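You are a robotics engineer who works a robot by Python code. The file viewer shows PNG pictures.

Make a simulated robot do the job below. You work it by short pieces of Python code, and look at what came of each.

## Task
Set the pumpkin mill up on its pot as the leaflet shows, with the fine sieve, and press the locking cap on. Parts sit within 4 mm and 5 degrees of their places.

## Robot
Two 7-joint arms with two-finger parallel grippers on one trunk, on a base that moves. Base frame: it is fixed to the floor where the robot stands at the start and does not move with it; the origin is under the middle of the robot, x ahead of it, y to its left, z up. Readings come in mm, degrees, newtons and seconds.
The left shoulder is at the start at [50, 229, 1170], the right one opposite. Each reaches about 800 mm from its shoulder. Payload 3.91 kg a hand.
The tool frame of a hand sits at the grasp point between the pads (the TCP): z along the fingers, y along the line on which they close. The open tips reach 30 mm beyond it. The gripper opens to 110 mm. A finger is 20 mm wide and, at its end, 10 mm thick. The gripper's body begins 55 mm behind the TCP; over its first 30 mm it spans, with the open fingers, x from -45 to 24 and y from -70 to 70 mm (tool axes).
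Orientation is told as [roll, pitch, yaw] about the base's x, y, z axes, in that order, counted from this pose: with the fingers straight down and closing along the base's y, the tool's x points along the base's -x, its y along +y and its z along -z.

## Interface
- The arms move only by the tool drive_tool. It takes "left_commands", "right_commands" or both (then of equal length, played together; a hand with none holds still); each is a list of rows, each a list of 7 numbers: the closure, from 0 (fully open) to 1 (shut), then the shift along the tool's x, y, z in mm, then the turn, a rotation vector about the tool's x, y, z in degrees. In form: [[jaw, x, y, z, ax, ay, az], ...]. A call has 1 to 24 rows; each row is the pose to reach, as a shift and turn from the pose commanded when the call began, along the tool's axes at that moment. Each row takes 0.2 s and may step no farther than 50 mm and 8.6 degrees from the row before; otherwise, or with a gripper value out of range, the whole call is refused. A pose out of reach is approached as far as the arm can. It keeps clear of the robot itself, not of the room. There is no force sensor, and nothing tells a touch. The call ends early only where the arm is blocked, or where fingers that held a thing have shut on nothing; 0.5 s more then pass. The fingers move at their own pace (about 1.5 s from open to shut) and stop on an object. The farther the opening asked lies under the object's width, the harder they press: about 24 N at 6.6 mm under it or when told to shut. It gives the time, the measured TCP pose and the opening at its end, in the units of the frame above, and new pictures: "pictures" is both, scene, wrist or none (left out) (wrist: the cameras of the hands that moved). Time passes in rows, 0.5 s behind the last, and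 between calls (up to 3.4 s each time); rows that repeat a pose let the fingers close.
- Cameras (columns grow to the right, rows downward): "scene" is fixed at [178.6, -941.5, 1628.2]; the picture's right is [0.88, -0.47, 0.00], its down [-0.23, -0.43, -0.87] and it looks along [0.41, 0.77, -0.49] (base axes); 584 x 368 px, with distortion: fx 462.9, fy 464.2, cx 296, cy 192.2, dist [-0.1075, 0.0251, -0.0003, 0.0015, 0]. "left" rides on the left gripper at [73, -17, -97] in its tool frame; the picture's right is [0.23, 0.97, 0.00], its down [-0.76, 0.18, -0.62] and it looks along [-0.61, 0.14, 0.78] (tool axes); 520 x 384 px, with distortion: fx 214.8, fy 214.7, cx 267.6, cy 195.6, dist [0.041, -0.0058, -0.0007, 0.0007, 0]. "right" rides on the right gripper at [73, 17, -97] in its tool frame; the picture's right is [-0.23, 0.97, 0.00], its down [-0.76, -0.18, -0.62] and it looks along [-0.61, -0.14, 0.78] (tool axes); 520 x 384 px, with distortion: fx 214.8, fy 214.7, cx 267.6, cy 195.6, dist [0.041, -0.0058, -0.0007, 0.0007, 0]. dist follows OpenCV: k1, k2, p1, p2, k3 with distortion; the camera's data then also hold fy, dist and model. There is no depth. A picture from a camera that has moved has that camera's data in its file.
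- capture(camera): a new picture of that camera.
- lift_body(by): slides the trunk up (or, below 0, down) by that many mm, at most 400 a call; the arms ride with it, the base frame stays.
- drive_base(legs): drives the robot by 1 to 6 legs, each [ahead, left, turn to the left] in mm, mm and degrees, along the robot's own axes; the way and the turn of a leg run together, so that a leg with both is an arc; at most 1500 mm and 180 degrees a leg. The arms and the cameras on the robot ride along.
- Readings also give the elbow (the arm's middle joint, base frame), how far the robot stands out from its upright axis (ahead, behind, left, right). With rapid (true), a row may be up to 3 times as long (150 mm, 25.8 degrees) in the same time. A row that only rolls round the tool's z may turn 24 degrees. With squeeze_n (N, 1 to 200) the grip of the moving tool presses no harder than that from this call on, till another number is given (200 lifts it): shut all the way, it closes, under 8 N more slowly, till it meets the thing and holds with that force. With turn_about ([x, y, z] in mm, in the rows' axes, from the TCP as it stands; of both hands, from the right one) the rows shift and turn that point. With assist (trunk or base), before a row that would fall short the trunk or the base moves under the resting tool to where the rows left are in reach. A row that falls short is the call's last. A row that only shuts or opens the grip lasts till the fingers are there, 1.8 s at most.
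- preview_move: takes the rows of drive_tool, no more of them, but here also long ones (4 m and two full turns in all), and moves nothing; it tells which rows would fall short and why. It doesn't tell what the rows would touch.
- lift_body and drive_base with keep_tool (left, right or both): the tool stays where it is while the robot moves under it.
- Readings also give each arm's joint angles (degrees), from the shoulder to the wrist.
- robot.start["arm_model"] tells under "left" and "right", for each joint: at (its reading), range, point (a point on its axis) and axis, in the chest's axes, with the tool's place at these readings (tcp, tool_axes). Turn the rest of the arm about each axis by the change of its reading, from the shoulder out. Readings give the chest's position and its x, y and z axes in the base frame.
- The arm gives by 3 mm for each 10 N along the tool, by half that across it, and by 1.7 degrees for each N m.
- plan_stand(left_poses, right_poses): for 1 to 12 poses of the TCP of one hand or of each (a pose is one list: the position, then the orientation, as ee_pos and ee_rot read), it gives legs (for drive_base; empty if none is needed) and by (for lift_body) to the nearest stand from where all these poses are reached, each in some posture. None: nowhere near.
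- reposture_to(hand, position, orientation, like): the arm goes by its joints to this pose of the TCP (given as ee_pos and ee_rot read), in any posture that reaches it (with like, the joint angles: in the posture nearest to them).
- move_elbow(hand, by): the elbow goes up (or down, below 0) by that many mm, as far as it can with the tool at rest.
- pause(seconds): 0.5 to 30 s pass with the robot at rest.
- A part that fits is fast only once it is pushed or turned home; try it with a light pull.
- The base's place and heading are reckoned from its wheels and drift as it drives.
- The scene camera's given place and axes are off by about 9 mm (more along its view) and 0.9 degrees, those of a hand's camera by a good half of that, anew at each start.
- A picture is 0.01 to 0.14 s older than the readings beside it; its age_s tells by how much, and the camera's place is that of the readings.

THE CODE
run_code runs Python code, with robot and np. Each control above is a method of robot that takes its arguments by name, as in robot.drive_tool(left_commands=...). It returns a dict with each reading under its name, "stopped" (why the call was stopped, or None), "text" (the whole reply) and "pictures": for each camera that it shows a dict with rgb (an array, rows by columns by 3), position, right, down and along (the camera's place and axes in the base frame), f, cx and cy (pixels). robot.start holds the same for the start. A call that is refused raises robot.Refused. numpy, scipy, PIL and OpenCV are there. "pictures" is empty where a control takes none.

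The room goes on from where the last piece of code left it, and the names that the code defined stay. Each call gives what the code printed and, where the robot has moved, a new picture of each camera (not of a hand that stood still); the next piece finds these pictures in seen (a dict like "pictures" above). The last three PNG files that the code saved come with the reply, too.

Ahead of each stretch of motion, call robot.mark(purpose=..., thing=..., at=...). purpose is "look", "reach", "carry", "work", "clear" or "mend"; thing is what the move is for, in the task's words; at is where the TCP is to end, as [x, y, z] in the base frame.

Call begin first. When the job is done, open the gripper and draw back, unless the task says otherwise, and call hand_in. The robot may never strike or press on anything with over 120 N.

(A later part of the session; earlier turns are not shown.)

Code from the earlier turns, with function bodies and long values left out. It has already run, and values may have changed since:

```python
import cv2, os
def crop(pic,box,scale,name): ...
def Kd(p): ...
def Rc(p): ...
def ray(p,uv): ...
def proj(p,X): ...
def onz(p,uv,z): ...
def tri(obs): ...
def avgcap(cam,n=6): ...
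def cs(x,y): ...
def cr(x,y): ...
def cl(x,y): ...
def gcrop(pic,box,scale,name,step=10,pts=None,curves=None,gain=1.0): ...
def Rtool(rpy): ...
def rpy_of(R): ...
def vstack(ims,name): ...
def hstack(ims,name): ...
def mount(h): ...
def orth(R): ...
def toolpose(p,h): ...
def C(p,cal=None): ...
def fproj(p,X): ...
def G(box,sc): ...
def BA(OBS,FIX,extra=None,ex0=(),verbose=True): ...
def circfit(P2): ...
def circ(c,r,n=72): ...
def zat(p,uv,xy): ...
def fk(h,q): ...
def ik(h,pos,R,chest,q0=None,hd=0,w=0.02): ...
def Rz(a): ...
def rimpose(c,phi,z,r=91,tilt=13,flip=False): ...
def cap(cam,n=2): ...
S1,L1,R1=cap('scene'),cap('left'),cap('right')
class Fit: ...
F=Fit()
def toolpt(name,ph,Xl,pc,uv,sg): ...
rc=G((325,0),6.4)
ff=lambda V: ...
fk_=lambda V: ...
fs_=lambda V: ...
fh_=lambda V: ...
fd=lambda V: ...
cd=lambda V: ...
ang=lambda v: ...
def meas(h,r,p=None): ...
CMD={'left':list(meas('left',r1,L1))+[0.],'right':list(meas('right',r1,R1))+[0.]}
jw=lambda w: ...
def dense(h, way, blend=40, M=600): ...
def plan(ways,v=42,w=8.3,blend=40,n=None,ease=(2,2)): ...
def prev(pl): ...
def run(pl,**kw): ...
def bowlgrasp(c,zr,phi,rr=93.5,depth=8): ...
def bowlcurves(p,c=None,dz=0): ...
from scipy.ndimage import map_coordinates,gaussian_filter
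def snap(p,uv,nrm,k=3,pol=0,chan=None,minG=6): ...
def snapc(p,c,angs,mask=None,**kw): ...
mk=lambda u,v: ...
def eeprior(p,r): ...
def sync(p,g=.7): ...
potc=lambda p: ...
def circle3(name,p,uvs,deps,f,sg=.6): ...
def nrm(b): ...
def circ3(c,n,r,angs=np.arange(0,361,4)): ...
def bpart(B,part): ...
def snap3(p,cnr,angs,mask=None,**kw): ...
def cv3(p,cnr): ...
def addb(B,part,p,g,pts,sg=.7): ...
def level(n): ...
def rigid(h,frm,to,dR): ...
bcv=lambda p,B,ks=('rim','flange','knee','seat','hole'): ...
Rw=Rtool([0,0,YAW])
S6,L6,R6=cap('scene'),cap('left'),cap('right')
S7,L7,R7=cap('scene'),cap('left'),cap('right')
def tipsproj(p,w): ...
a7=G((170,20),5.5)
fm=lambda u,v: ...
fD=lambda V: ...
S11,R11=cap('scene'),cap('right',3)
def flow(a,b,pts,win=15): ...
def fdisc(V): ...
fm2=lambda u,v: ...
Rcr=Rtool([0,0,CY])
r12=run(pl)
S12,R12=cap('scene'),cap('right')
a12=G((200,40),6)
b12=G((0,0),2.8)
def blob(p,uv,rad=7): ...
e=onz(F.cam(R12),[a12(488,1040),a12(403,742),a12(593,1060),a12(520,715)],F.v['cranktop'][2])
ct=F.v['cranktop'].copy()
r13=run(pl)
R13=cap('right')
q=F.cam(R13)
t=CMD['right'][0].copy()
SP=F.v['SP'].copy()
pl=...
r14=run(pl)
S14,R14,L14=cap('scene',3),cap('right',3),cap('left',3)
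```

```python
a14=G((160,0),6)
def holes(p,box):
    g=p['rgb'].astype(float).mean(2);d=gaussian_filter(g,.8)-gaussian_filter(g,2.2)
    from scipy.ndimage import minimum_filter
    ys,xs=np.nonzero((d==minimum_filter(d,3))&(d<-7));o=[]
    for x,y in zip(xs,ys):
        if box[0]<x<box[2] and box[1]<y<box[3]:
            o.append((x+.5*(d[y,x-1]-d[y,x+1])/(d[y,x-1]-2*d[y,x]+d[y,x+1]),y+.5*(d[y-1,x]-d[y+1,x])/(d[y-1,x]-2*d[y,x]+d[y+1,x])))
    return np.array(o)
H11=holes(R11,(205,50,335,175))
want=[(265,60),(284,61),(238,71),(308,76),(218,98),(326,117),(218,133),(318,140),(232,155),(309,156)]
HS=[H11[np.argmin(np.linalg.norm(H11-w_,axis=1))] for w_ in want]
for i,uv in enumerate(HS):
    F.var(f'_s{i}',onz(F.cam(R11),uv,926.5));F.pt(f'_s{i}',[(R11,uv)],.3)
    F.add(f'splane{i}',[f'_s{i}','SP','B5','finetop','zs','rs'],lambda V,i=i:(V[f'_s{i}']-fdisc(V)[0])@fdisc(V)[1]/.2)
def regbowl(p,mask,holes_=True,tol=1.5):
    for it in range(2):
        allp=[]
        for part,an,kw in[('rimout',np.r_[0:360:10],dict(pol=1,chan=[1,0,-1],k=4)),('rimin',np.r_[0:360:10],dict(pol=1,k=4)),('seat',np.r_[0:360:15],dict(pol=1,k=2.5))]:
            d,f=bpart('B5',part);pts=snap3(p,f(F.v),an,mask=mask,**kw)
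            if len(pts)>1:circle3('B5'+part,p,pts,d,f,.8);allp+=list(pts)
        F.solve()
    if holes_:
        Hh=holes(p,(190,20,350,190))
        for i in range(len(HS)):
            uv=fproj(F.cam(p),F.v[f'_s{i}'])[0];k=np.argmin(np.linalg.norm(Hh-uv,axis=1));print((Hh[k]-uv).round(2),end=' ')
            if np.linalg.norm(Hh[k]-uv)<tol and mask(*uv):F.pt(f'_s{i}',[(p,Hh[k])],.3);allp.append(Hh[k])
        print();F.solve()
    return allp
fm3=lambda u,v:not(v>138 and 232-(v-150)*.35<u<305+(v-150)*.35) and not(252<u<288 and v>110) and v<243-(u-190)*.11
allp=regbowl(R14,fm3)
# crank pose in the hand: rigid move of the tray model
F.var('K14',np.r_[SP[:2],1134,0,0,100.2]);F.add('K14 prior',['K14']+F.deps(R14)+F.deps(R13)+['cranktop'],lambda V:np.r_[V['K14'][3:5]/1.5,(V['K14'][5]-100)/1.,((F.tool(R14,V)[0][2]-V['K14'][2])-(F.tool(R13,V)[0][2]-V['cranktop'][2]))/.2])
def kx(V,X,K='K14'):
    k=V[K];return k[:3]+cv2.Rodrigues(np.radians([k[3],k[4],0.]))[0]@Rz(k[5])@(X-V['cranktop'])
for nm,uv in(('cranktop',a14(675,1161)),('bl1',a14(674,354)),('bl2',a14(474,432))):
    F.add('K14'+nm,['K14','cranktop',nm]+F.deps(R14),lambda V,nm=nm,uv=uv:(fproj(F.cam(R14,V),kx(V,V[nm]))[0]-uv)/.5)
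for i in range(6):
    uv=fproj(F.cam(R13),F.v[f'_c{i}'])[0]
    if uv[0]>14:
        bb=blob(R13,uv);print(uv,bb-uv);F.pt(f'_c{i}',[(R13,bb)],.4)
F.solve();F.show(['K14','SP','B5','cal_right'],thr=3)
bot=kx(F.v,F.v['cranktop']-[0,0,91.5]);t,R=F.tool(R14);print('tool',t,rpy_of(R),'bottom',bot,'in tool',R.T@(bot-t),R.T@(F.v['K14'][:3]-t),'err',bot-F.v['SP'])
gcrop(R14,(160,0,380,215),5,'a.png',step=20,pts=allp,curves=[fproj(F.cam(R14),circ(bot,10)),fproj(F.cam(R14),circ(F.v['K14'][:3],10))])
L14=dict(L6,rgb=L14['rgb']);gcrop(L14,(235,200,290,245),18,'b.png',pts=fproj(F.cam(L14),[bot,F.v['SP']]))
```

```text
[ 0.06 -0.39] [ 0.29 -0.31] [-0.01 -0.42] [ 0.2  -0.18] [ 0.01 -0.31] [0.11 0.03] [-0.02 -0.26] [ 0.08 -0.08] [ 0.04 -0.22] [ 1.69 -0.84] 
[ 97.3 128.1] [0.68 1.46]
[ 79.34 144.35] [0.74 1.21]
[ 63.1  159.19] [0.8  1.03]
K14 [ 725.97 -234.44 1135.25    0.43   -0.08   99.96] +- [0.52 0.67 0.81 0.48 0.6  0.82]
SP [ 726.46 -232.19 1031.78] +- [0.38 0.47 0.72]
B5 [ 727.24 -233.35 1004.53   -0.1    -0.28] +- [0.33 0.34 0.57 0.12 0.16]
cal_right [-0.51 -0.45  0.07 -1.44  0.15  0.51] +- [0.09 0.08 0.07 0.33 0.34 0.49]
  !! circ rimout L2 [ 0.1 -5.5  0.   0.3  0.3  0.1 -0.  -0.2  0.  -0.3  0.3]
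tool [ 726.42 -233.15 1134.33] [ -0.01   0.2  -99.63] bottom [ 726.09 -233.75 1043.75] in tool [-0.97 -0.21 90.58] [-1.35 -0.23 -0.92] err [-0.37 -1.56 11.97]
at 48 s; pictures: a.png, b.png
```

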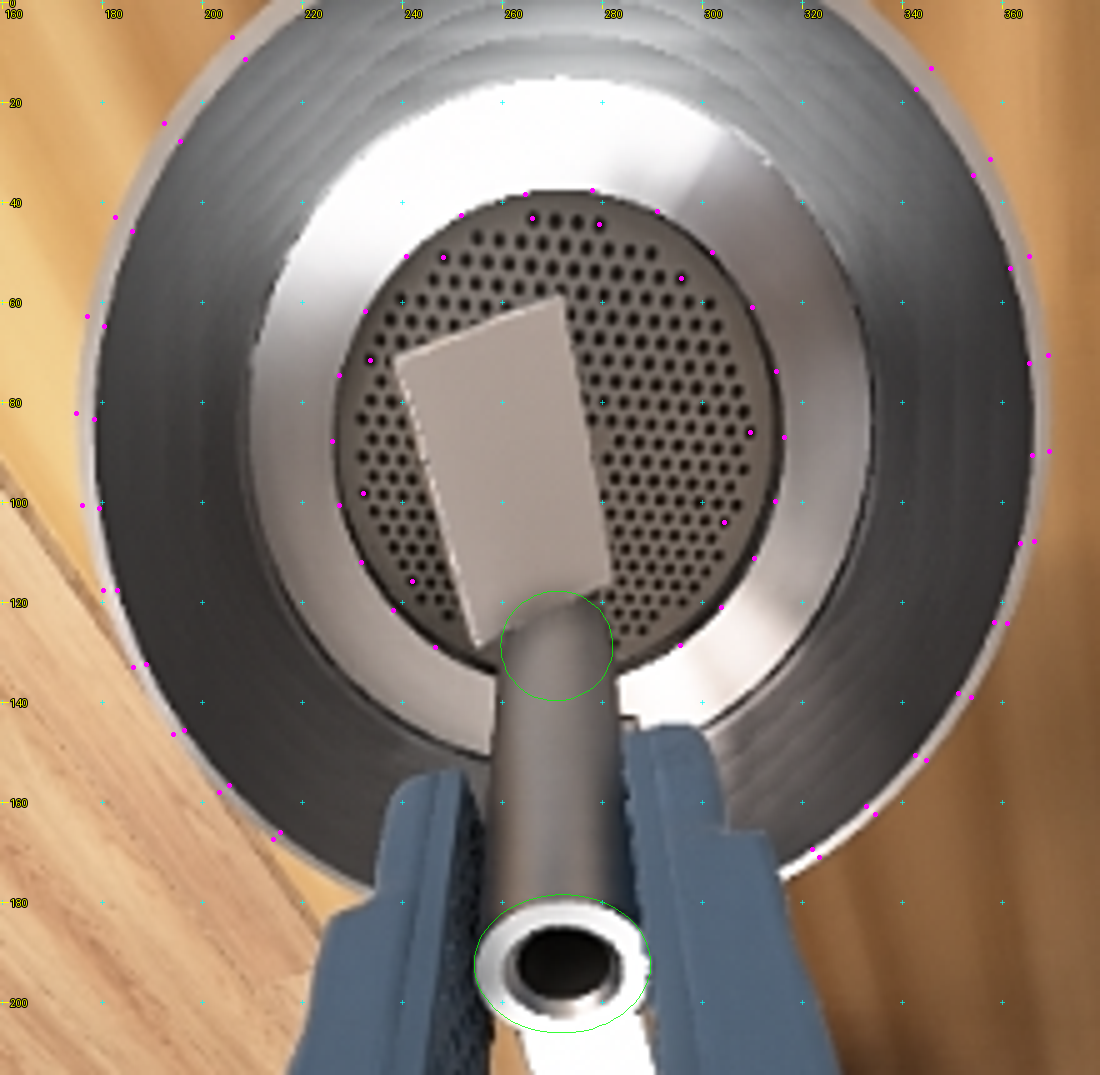

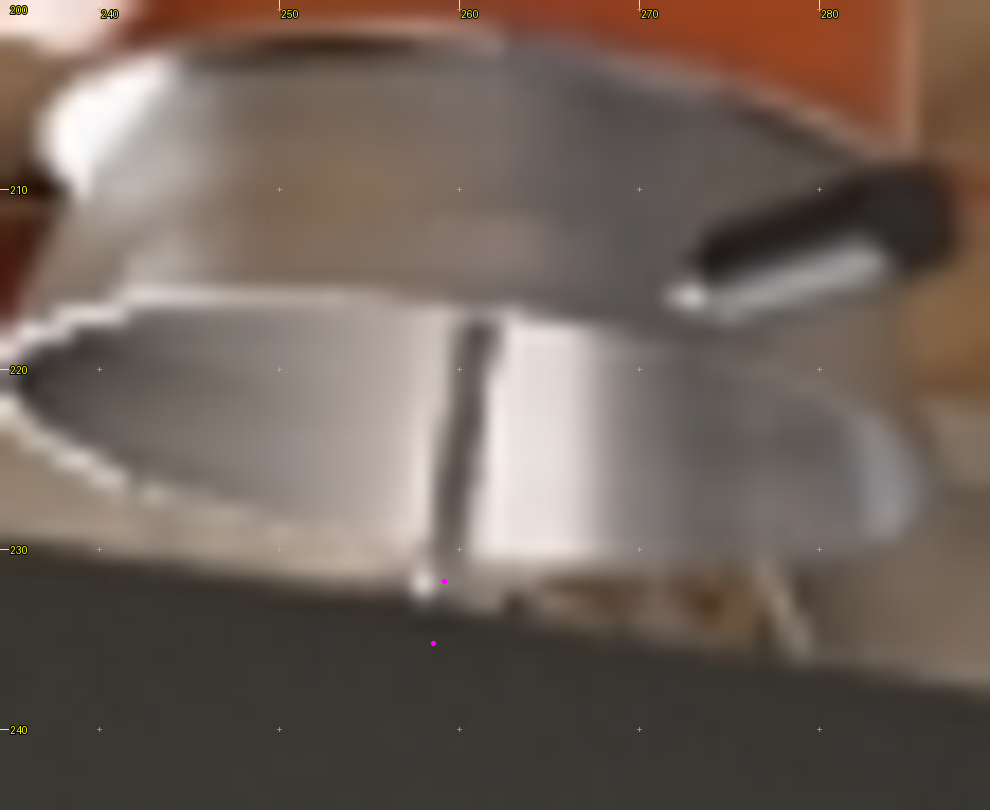

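```python
t=CMD['right'][0].copy()
r15=run(plan({'right':[(t+[.4,1.5,-6],Rw,None),(t+[.4,1.5,-21],None,None)]},v=5,blend=4,ease=(1,2)))
R15=cap('right');F.pic('R15',R15);eeprior(R15,r15);print(F.tool(R15)[0],rpy_of(F.tool(R15)[1]))
hstack([gcrop(R14,(220,35,325,215),6,None),gcrop(R15,(220,35,325,215),6,None,pts=fproj(F.cam(R15),[F.v[f'_s{i}'] for i in range(10)]))],'a.png')
```

```text
right cmd [ 726.8 -231.1 1112. ] [  0.    0.  -99.5] read [727.0, -233.3, 1112.3] [0.1, 0.3, -99.7] w 19.7 q [109.2, 55.5, -91.9, 96.7, -77.2, 102.3, -37.8] el [492.8, -416.3, 1234.2]
t 49.4 chest [264.2, 56.3, 1170.9]
[ 727.94 -232.46 1114.03] [ -0.07   0.23 -99.76]
at 49 s; pictures: scene, right, a.png
```

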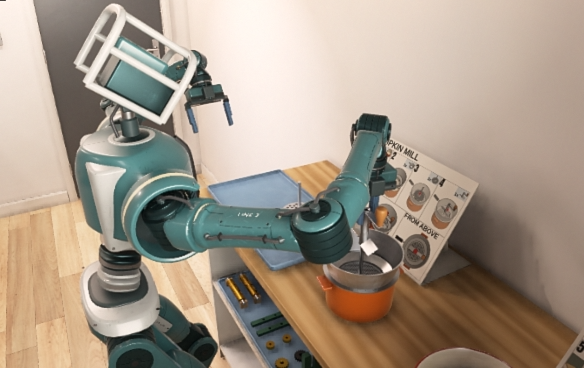

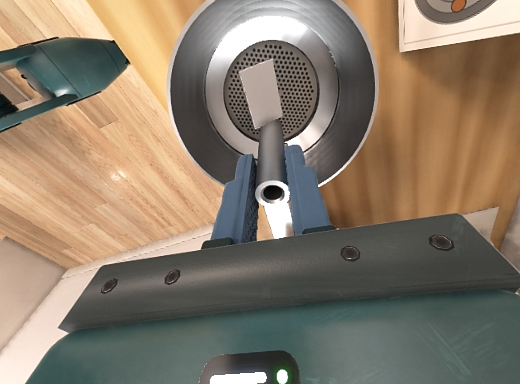

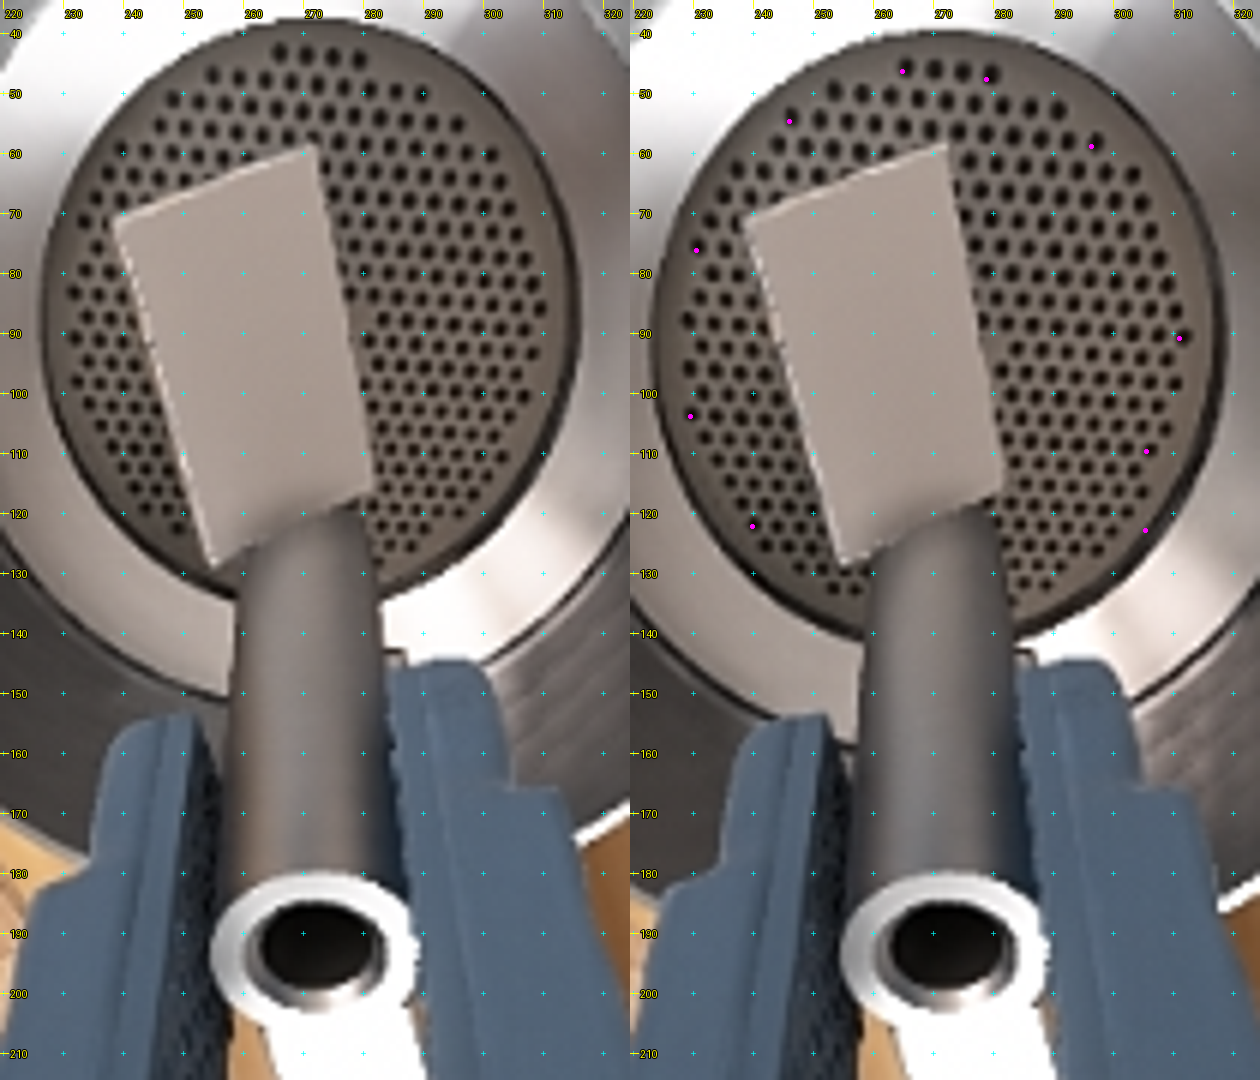

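```python
t=CMD['right'][0].copy()
r16=run(plan({'right':[(t+[0,.5,-96.3],Rw,None)]},v=13,ease=(2,5)))
R16=cap('right');F.pic('R16',R16);eeprior(R16,r16);print(F.tool(R16)[0],rpy_of(F.tool(R16)[1]))
hstack([gcrop(R15,(220,35,325,235),6,None),gcrop(R16,(200,35,345,235),6,None,pts=fproj(F.cam(R16),[F.v[f'_s{i}'] for i in range(10)]+[F.v['SP']]))],'a.png')
```

```text
right cmd [ 726.8 -230.6 1015.7] [  0.    0.  -99.5] read [726.6, -230.4, 1017.2] [-0.1, -0.2, -99.6] w 19.7 q [100.4, 57.9, -97.2, 101.9, -84.3, 90.6, -36.6] el [493.6, -423.8, 1197.6]
t 51.8 chest [263.9, 56.5, 1171.2]
[ 725.39 -232.28 1017.76] [  0.06  -0.22 -99.87]
at 52 s; pictures: scene, right, a.png
```

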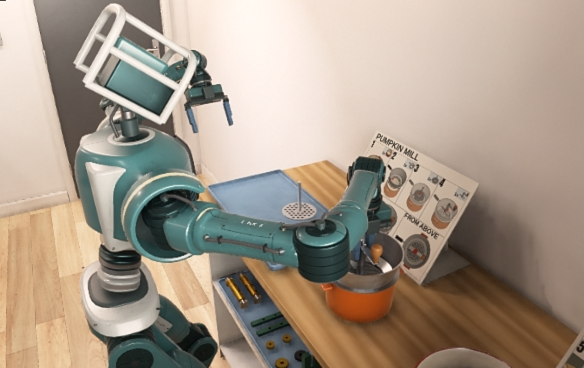

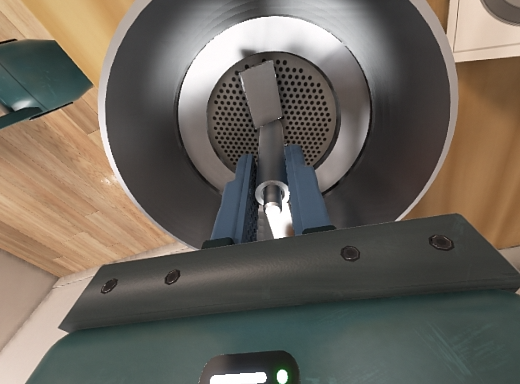

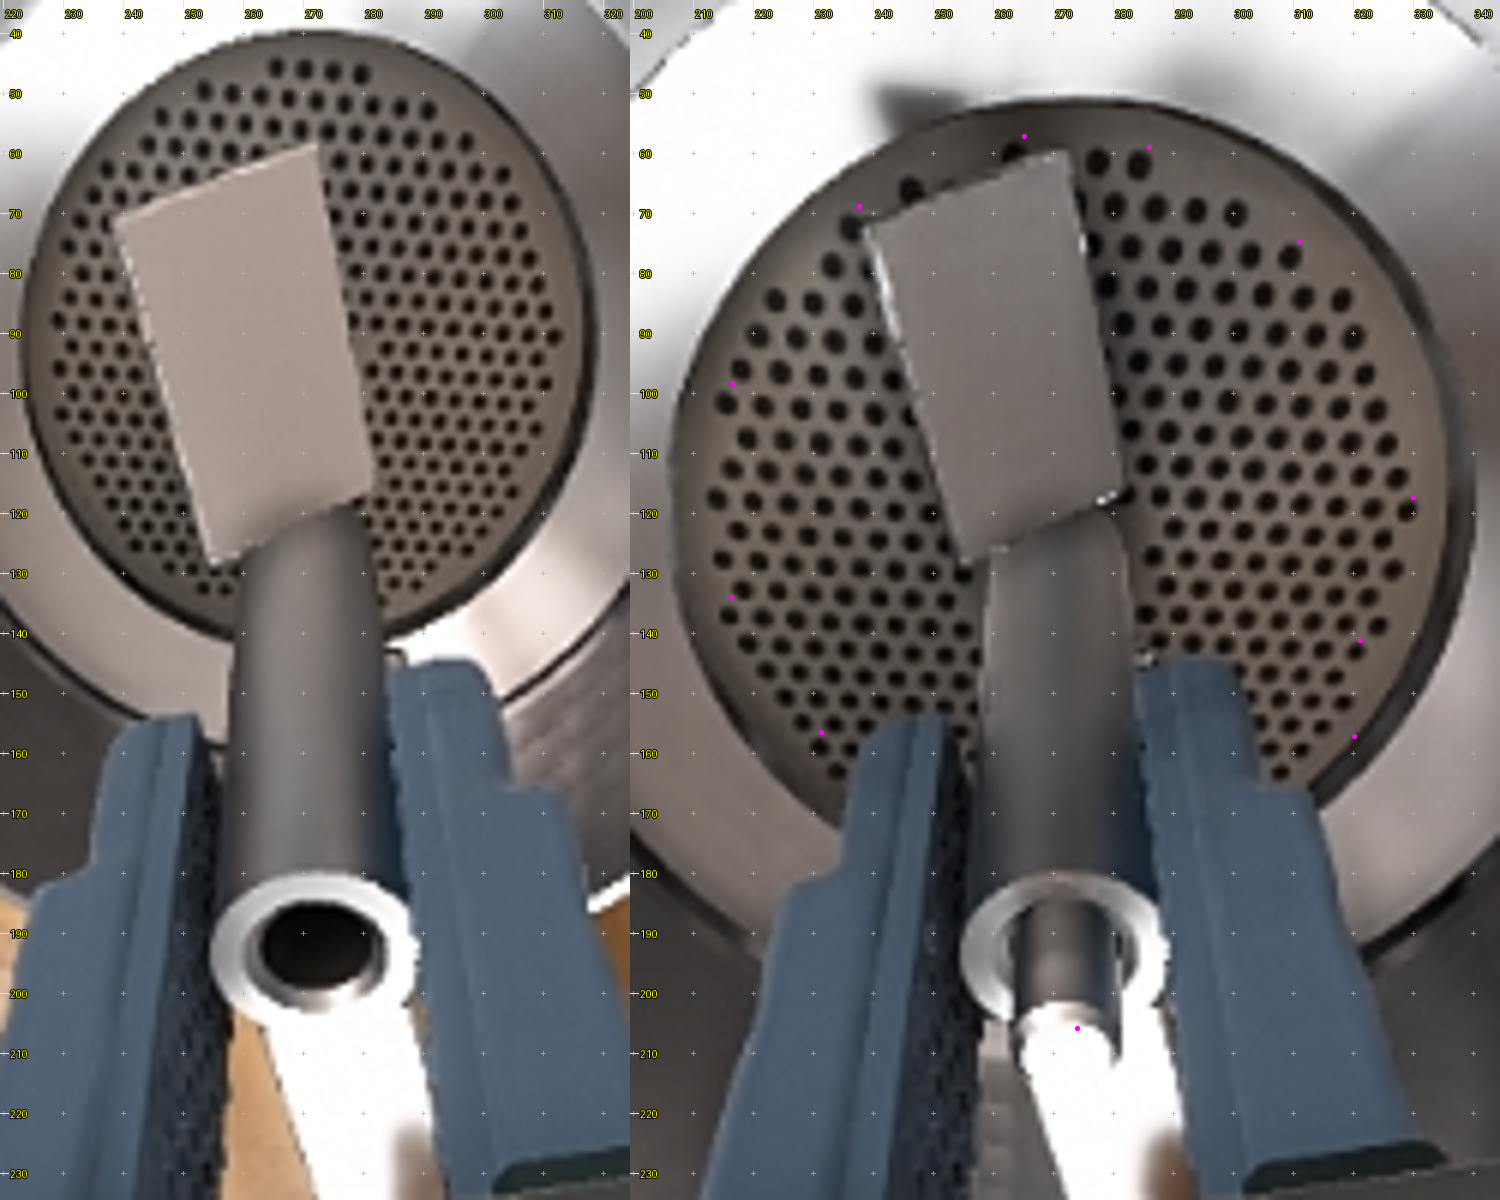

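```python
robot.mark(purpose='clear',thing='crank',at=CMD['right'][0].round().tolist())
r17=run({'right':[[jw(46),0,0,0,0,0,0]]})
S17,R17=cap('scene'),cap('right',4);F.pic('S17',S17);F.pic('R17',R17);eeprior(R17,r17);print(F.tool(R17)[0],rpy_of(F.tool(R17)[1]))
print(flow(R16,R17,[(295,80),(225,115),(310,115),(455,58),(88,82)]))
hstack([gcrop(R16,(245,170,300,230),11,None,gain=.4),gcrop(R17,(245,170,300,230),11,None,gain=.4)],'a.png')
gcrop(R17,(90,0,470,255),3.8,'b.png',step=20,curves=bcv(R17,'B5',('rim','seat')),pts=fproj(F.cam(R17),[F.v[f'_s{i}'] for i in range(10)]+[F.v['SP']]))
```

```text
right cmd [ 726.8 -230.6 1015.7] [  0.    0.  -99.5] read [725.4, -231.3, 1013.7] [0.2, 0.4, -99.6] w 45.9 q [100.2, 58.2, -97.1, 102.1, -84.4, 90.1, -36.7] el [495.6, -424.7, 1199.2]
t 52.6 chest [264.1, 56.3, 1171.2]
[ 726.21 -232.75 1016.31] [  0.13   0.27 -99.73]
[[ 0.03  0.94]
 [-0.14  0.99]
 [ 0.07  1.02]
 [ 1.6   1.04]
 [ 0.22  1.88]]
at 53 s; pictures: scene, right, a.png, b.png
```

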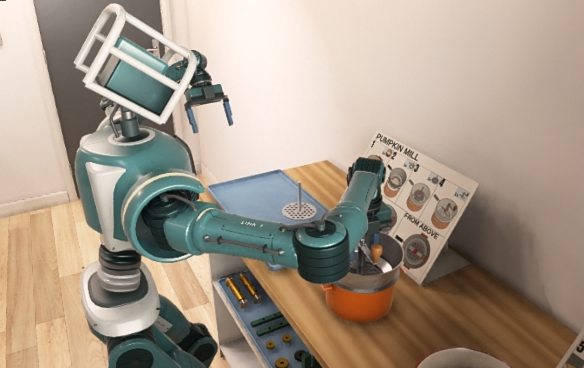

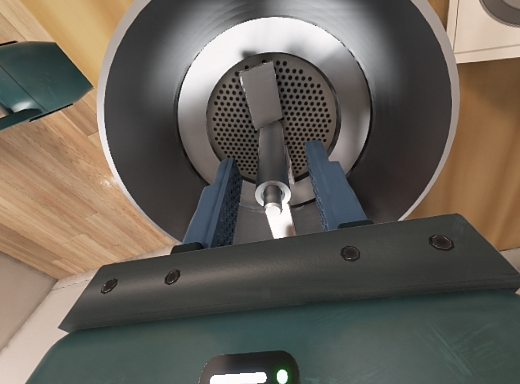

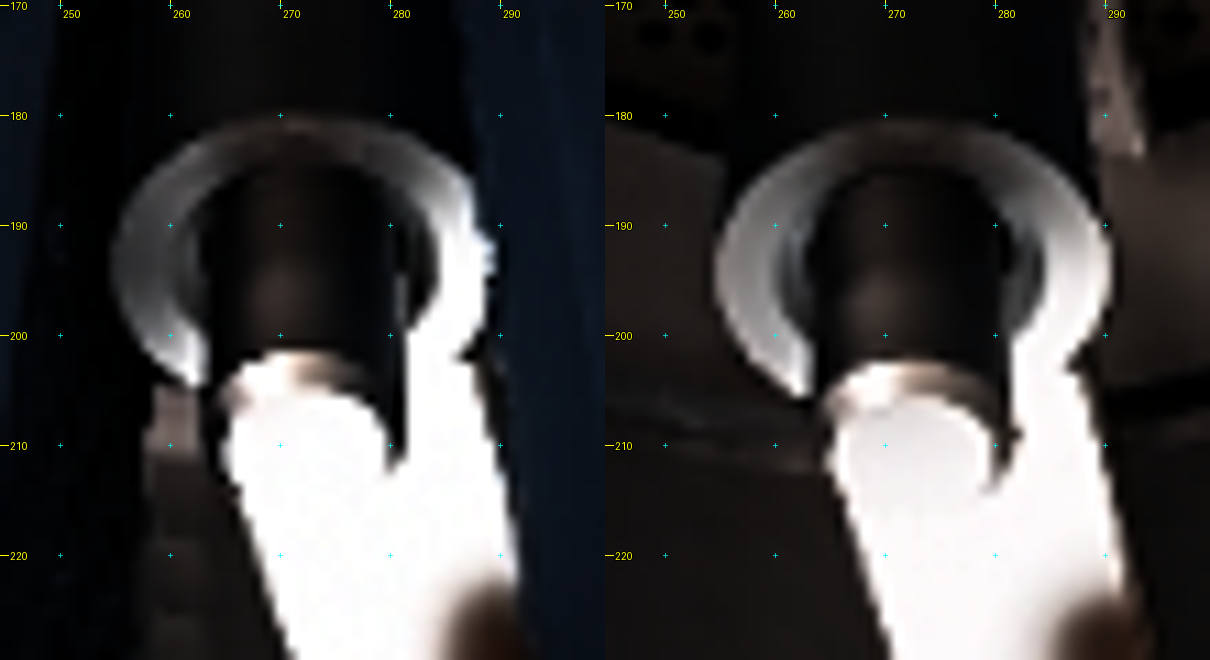

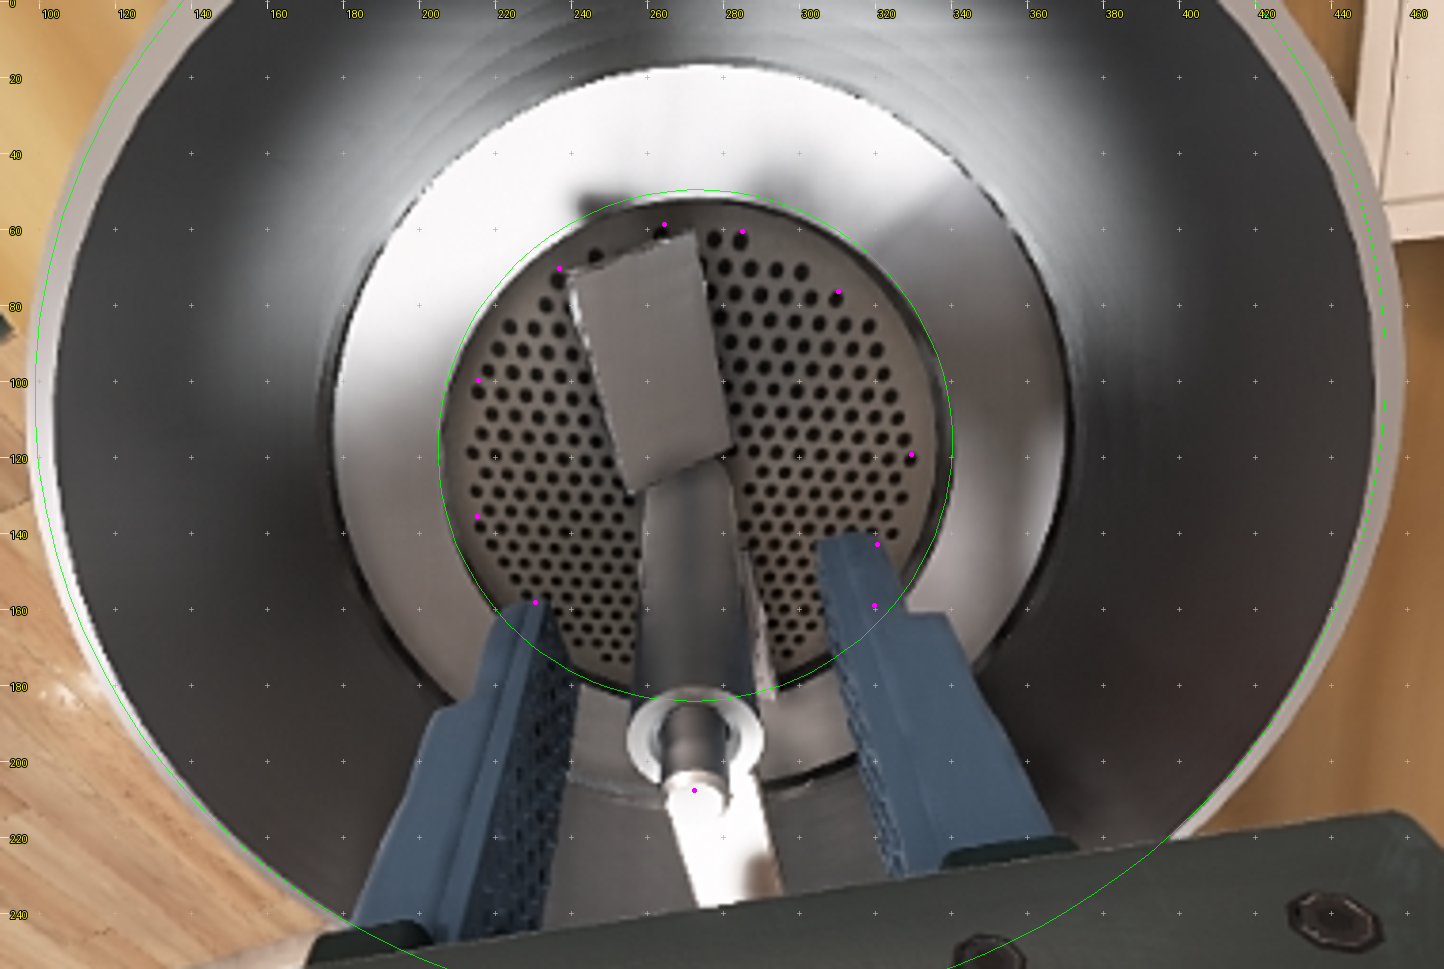

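```python
a17=G((245,170),11)
fm4=lambda u,v:not(v>136 and 212-(v-150)*.42<u<328+(v-150)*.5) and v<243-(u-190)*.11
allp=regbowl(R17,fm4,holes_=False)
F.var('SP2',F.v['SP'].copy());F.add('sp2z',['SP','SP2'],lambda V:(V['SP'][2]-V['SP2'][2])/.15)
F.pt('SP2',[(R17,a17(910-605,461))],.4)
F.solve();F.show(['SP','SP2','B5','captop'],thr=3)
t,R=F.tool(R17);print(t,R.T@(F.v['SP2']-t))
print('tube top',circfit(onz(F.cam(R17),[a17(x-605,y) for x,y in[(714,270),(750,185),(830,132),(910,119),(1010,138),(1085,195),(1112,270),(1085,350),(745,350),(795,393)]],1018.2)))
Hh=holes(R17,(190,20,350,190))
for i in (1,3,4,5,6):
    uv=fproj(F.cam(R17),F.v[f'_s{i}'])[0];k=np.argmin(np.linalg.norm(Hh-uv,axis=1));print(onz(F.cam(R17),Hh[k],F.v[f'_s{i}'][2])-F.v[f'_s{i}'])
print('lip',onz(F.cam(L1),[b12(560,190),b12(680,222),b12(800,254)],865))
c7=G((30,45),10)
F.var('rc',13);F.var('zcb',856.3)
F.circle('capb',R7,[c7(*q) for q in[(365,138),(450,168),(530,232),(585,315),(600,380)]],['captop','rc','zcb'],lambda V:np.r_[V['captop'][:2],V['zcb'],V['rc']])
F.circle('capt',R7,[c7(*q) for q in[(135,205),(124,260),(150,345),(220,430),(310,487),(390,502),(440,495)]],['captop','rc'],lambda V:np.r_[V['captop']-[0,0,.4],V['rc']-.3])
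F.solve();F.show(['captop','rc','zcb'],thr=3)
```

```text
SP [ 726.45 -232.19 1031.76] +- [0.36 0.45 0.71]
SP2 [ 725.54 -233.06 1031.76] +- [0.43 0.65 0.72]
B5 [ 727.22 -233.37 1004.44   -0.08   -0.26] +- [0.31 0.32 0.55 0.11 0.15]
captop [626.44 168.02 874.31] +- [0.68 0.67 1.01]
  !! circ rimout L2 [ 0.1 -5.5  0.   0.3  0.3  0.1 -0.1 -0.2 -0.  -0.3  0.3]
[ 726.03 -231.79 1015.46] [ -1.22  -0.23 -16.31]
tube top [ 725.88 -233.18   10.05    0.1 ]
[-1.12 -0.13  0.  ]
[-0.93  0.24  0.  ]
[-1.11 -1.    0.  ]
[-0.6   0.17  0.  ]
[-0.76 -1.17  0.  ]
lip [[581.   120.47 865.  ]
 [580.42 185.1  865.  ]
 [580.27 254.09 865.  ]]
captop [626.45 167.64 874.24] +- [0.53 0.43 0.75]
rc [14.2] +- [0.28]
zcb [854.71] +- [1.15]
  !! circ rimout L2 [ 0.1 -5.5  0.   0.3  0.3  0.1 -0.1 -0.2 -0.  -0.3  0.3]
at 53 s; pictures: none, as the robot has not moved
```

```python
sync(R17,.4);t=CMD['right'][0].copy();cp=F.v['captop'].copy()
pl=plan({'right':[((t[0],t[1],1088),Rw,None),((cp[0]+10,cp[1]-40,1050),None,None),((cp[0],cp[1],965),None,None),((cp[0],cp[1],cp[2]+46),Rw,jw(46))]},v=42,blend=[50,60,30],ease=(3,4))
for a in pl['right']:print((CMD['right'][0]+CMD['right'][1]@a[1:4]).round(),end='')
robot.mark(purpose='reach',thing='locking cap',at=[626,168,889])
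assert 'every row' in robot.preview_move(right_commands=pl['right'])['text']
r18=run(pl)
S18,R18,L18=cap('scene'),cap('right',3),cap('left',3);F.pic('S18',S18);F.pic('R18',R18);eeprior(R18,r18);print(F.tool(R18)[0],rpy_of(F.tool(R18)[1]));L18=dict(L6,rgb=L18['rgb'])
capc=lambda p,c:[fproj(F.cam(p),circ(c,F.v['rc'][0])),fproj(F.cam(p),circ(c-[0,0,F.v['captop'][2]-F.v['zcb'][0]],F.v['rc'][0]))]
hstack([gcrop(R18,(225,105,320,195),7,None),gcrop(R18,(225,105,320,195),7,None,curves=capc(R18,cp))],'a.png')
gcrop(S18,(310,200,420,330),8,'b.png',curves=bcv(S18,'B5')[:2],pts=fproj(F.cam(S18),F.v['SP2']))
gcrop(L18,(235,85,305,155),12,'c.png',curves=capc(L18,cp))
```

```text
sync right [-0.81 -1.15 -0.25] [ 0.34 -0.22 -0.18]
[ 727. -231. 1022.][ 726. -231. 1044.][ 724. -219. 1074.][ 714. -182. 1083.][ 704. -142. 1079.][ 694. -103. 1074.][ 684.  -62. 1070.][ 674.  -23. 1066.][ 664.   17. 1062.][ 654.   56. 1058.][ 645.   95. 1053.][ 636.  130. 1033.][630. 152. 999.][627. 164. 966.][626. 168. 941.][626. 168. 925.][626. 168. 920.]right cmd [626.4 167.6 920.2] [  0.    0.  -99.5] read [625.6, 167.6, 920.6] [0.0, -0.2, -99.5] w 45.9 q [92.5, -5.1, -103.3, 88.8, -87.2, 76.7, 13.0] el [624.8, -125.3, 1177.3]
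t 56.4 chest [264.1, 56.3, 1170.6]
[627.14 167.14 921.84] [ -0.    -0.03 -99.87]
at 56 s; pictures: scene, right, a.png, b.png, c.png
```

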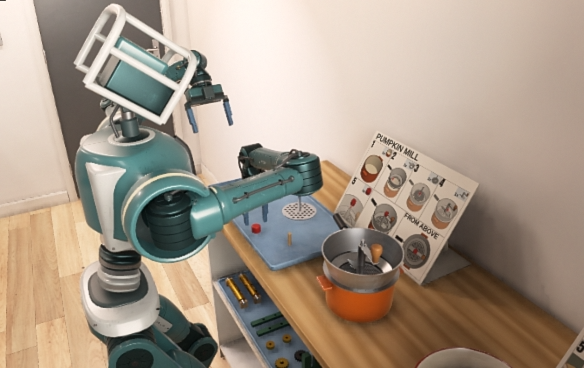

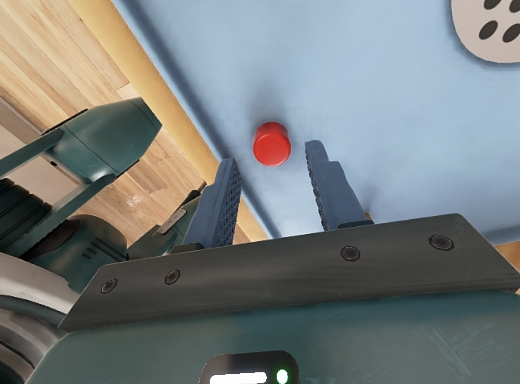

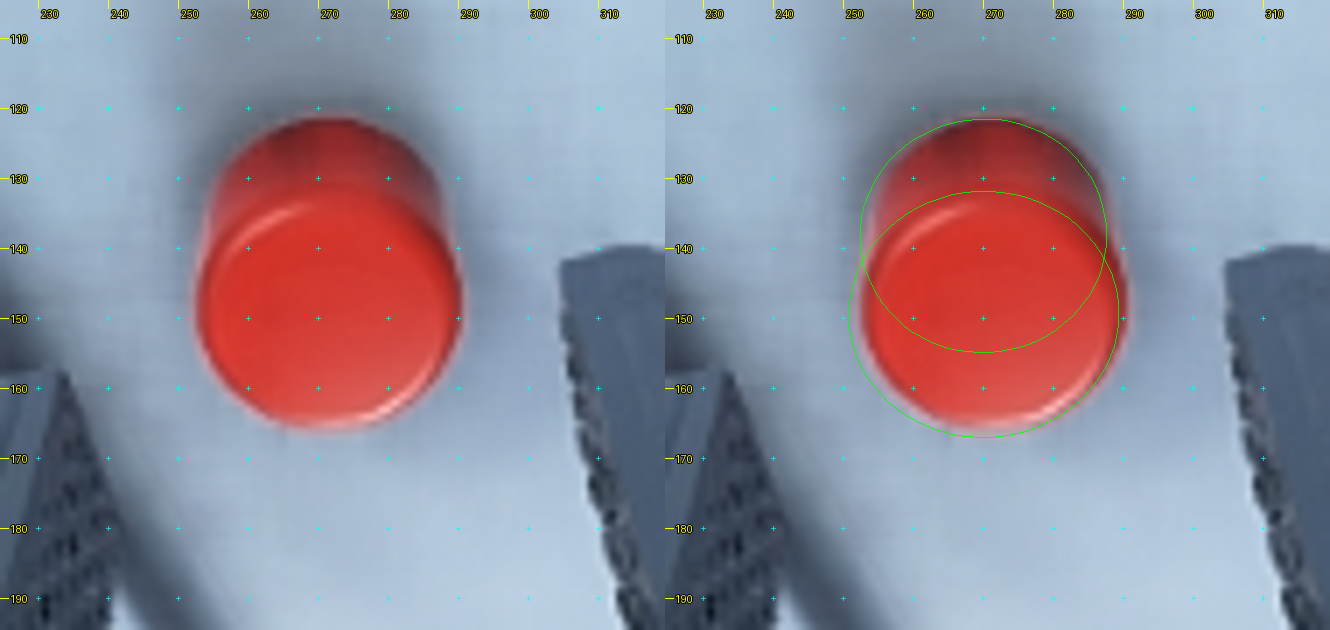

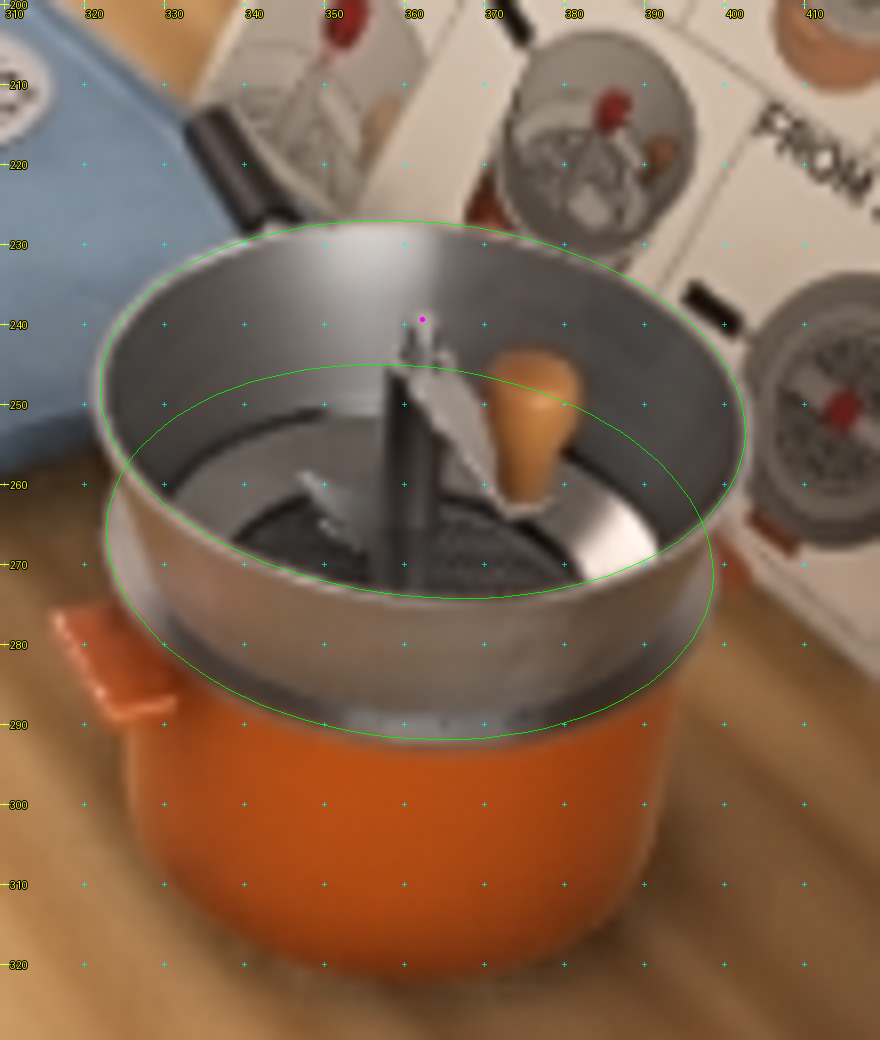

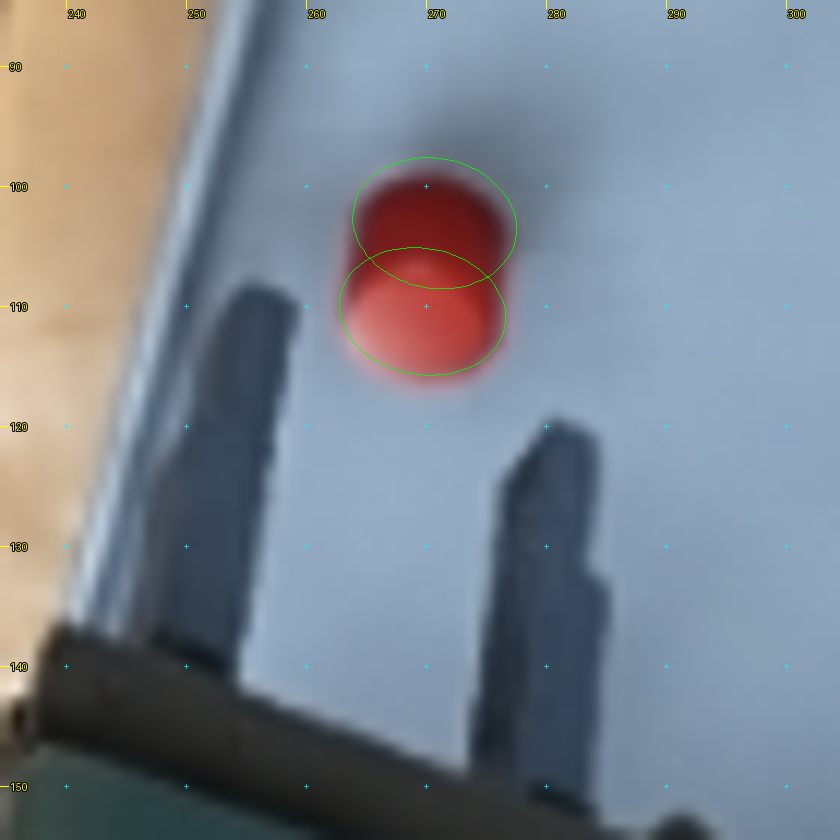

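```python
def capsil(c,n=np.array([0,0,1.])): return (c-n*1.0,n,13.9),(c-n*17.6,n,13.9)
def capfit(p,name,f,deps,mask=None,antop=np.r_[170:330:15],anbot=np.r_[-10:150:15]):
    allp=[]
    for k,an in enumerate((antop,anbot)):
        g=lambda V,k=k:capsil(*f(V))[k];pts=snap3(p,g(F.v),an,mask=mask,pol=-1,chan=[1,-.5,-.5],k=3);circle3(name+str(k),p,pts,deps,g,.6);allp+=list(pts)
    return allp
allp=capfit(R18,'capsil',lambda V:(V['captop'],),['captop']);F.solve();F.show(['captop'],thr=2.9)
t,R=F.tool(R18);print(R.T@(F.v['captop']-t))
sync(R18,.6);cp=F.v['captop'].copy()
pl=plan({'right':[((cp[0],cp[1],cp[2]+14.8),Rw,jw(40))]},v=11)
pl['right'].append([1.0]+pl['right'][-1][1:])
r19=run(pl)
R19=cap('right',3);F.pic('R19',R19);eeprior(R19,r19);print(F.tool(R19)[0],rpy_of(F.tool(R19)[1]))
hstack([gcrop(R18,(225,105,320,195),7,None,pts=allp),gcrop(R19,(225,120,320,210),7,None,curves=[cv3(R19,c) for c in capsil(cp)])],'a.png')
```

```text
captop [626.71 167.85 874.48] +- [0.41 0.36 0.65]
  !! circ rimout L2 [ 0.1 -5.5  0.   0.3  0.3  0.1 -0.1 -0.2 -0.  -0.3  0.3]
[ 1.15  0.42 46.57]
sync right [-0.31 -0.76  0.81] [-0.12  0.04 -0.21]
right cmd [626.7 167.8 889.3] [  0.    0.  -99.5] read [625.0, 167.7, 889.4] [0.0, -0.2, -99.3] w 26.7 q [90.4, -6.2, -106.9, 87.1, -88.8, 73.3, 12.5] el [623.6, -118.4, 1166.4]
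t 58.2 chest [264.1, 56.3, 1170.6]
[626.57 168.46 890.86] [  0.08  -0.14 -99.52]
at 58 s; pictures: scene, right, a.png
```

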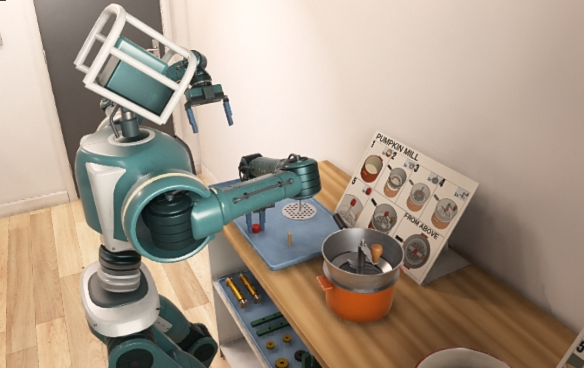

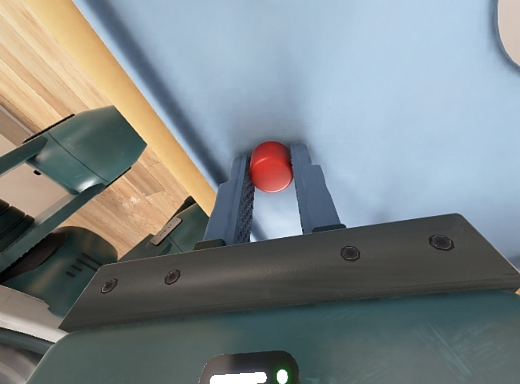

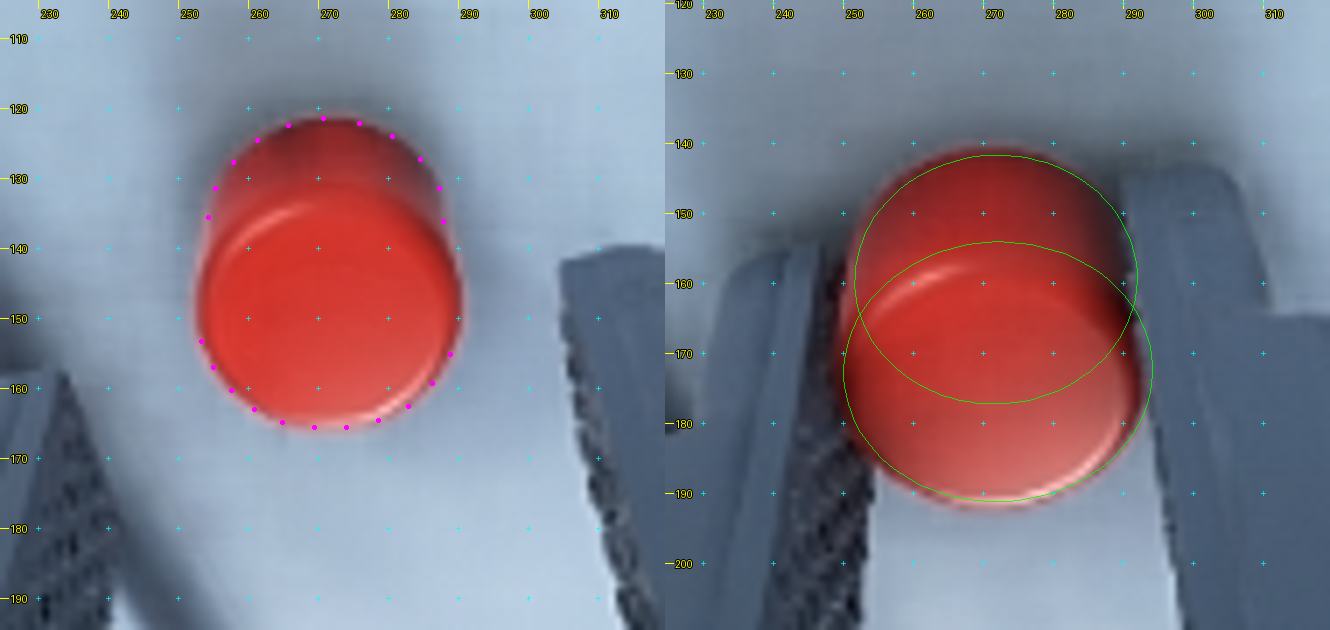

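```python
F.var('C19',F.v['captop'].copy())
allp=capfit(R19,'capsil19',lambda V:(V['C19'],),['C19'],antop=np.r_[195:315:12],anbot=np.r_[20:140:12]);F.solve();F.show(['C19','captop'],thr=2.9)
t,R=F.tool(R19);print(t,R.T@(F.v['C19']-t))
for nm,d,f in F.terms:
    if 'capsil' in nm:print(nm,(f(F.v)*.6).round(2))
def chan(p,c): return np.repeat(np.clip((p['rgb'][...,c:c+1].astype(float))*1.5,0,255).astype(np.uint8),3,2)
a=gcrop(chan(R18,1),(245,115,300,175),11,None,curves=[cv3(R18,c) for c in capsil(F.v['captop'])]);b=gcrop(chan(R19,1),(245,135,300,195),11,None,curves=[cv3(R19,c) for c in capsil(F.v['C19'])]);hstack([a,b],'a.png')
S19,L19=cap('scene',4),cap('left',4);L19=dict(L6,rgb=L19['rgb'])
hstack([gcrop(S18,(238,205,275,242),14,None),gcrop(S19,(238,205,275,242),14,None),gcrop(L19,(252,92,289,129),14,None)],'b.png')
```

```text
C19 [626.27 169.69 877.55] +- [0.62 0.68 0.95]
captop [626.71 167.85 874.48] +- [0.41 0.36 0.65]
  !! circ rimout L2 [ 0.1 -5.5  0.   0.3  0.3  0.1 -0.1 -0.2 -0.  -0.3  0.3]
[625.8  168.04 890.16] [ 1.74  0.18 12.6 ]
circ capsil0 R18 [ 0.11  0.02 -0.09 -0.22 -0.3  -0.14 -0.15 -0.33 -0.48 -0.32 -0.16]
circ capsil1 R18 [ 0.73 -0.06 -0.18 -0.32 -0.37 -0.5  -0.37 -0.37 -0.16 -0.12  0.19]
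circ capsil190 R19 [ 0.41  0.09 -0.13 -0.06  0.02 -0.1  -0.32 -0.05 -0.07  0.2 ]
circ capsil191 R19 [ 0.31  0.13  0.07 -0.09 -0.14 -0.19 -0.14 -0.11  0.01  0.2 ]
at 58 s; pictures: a.png, b.png
```

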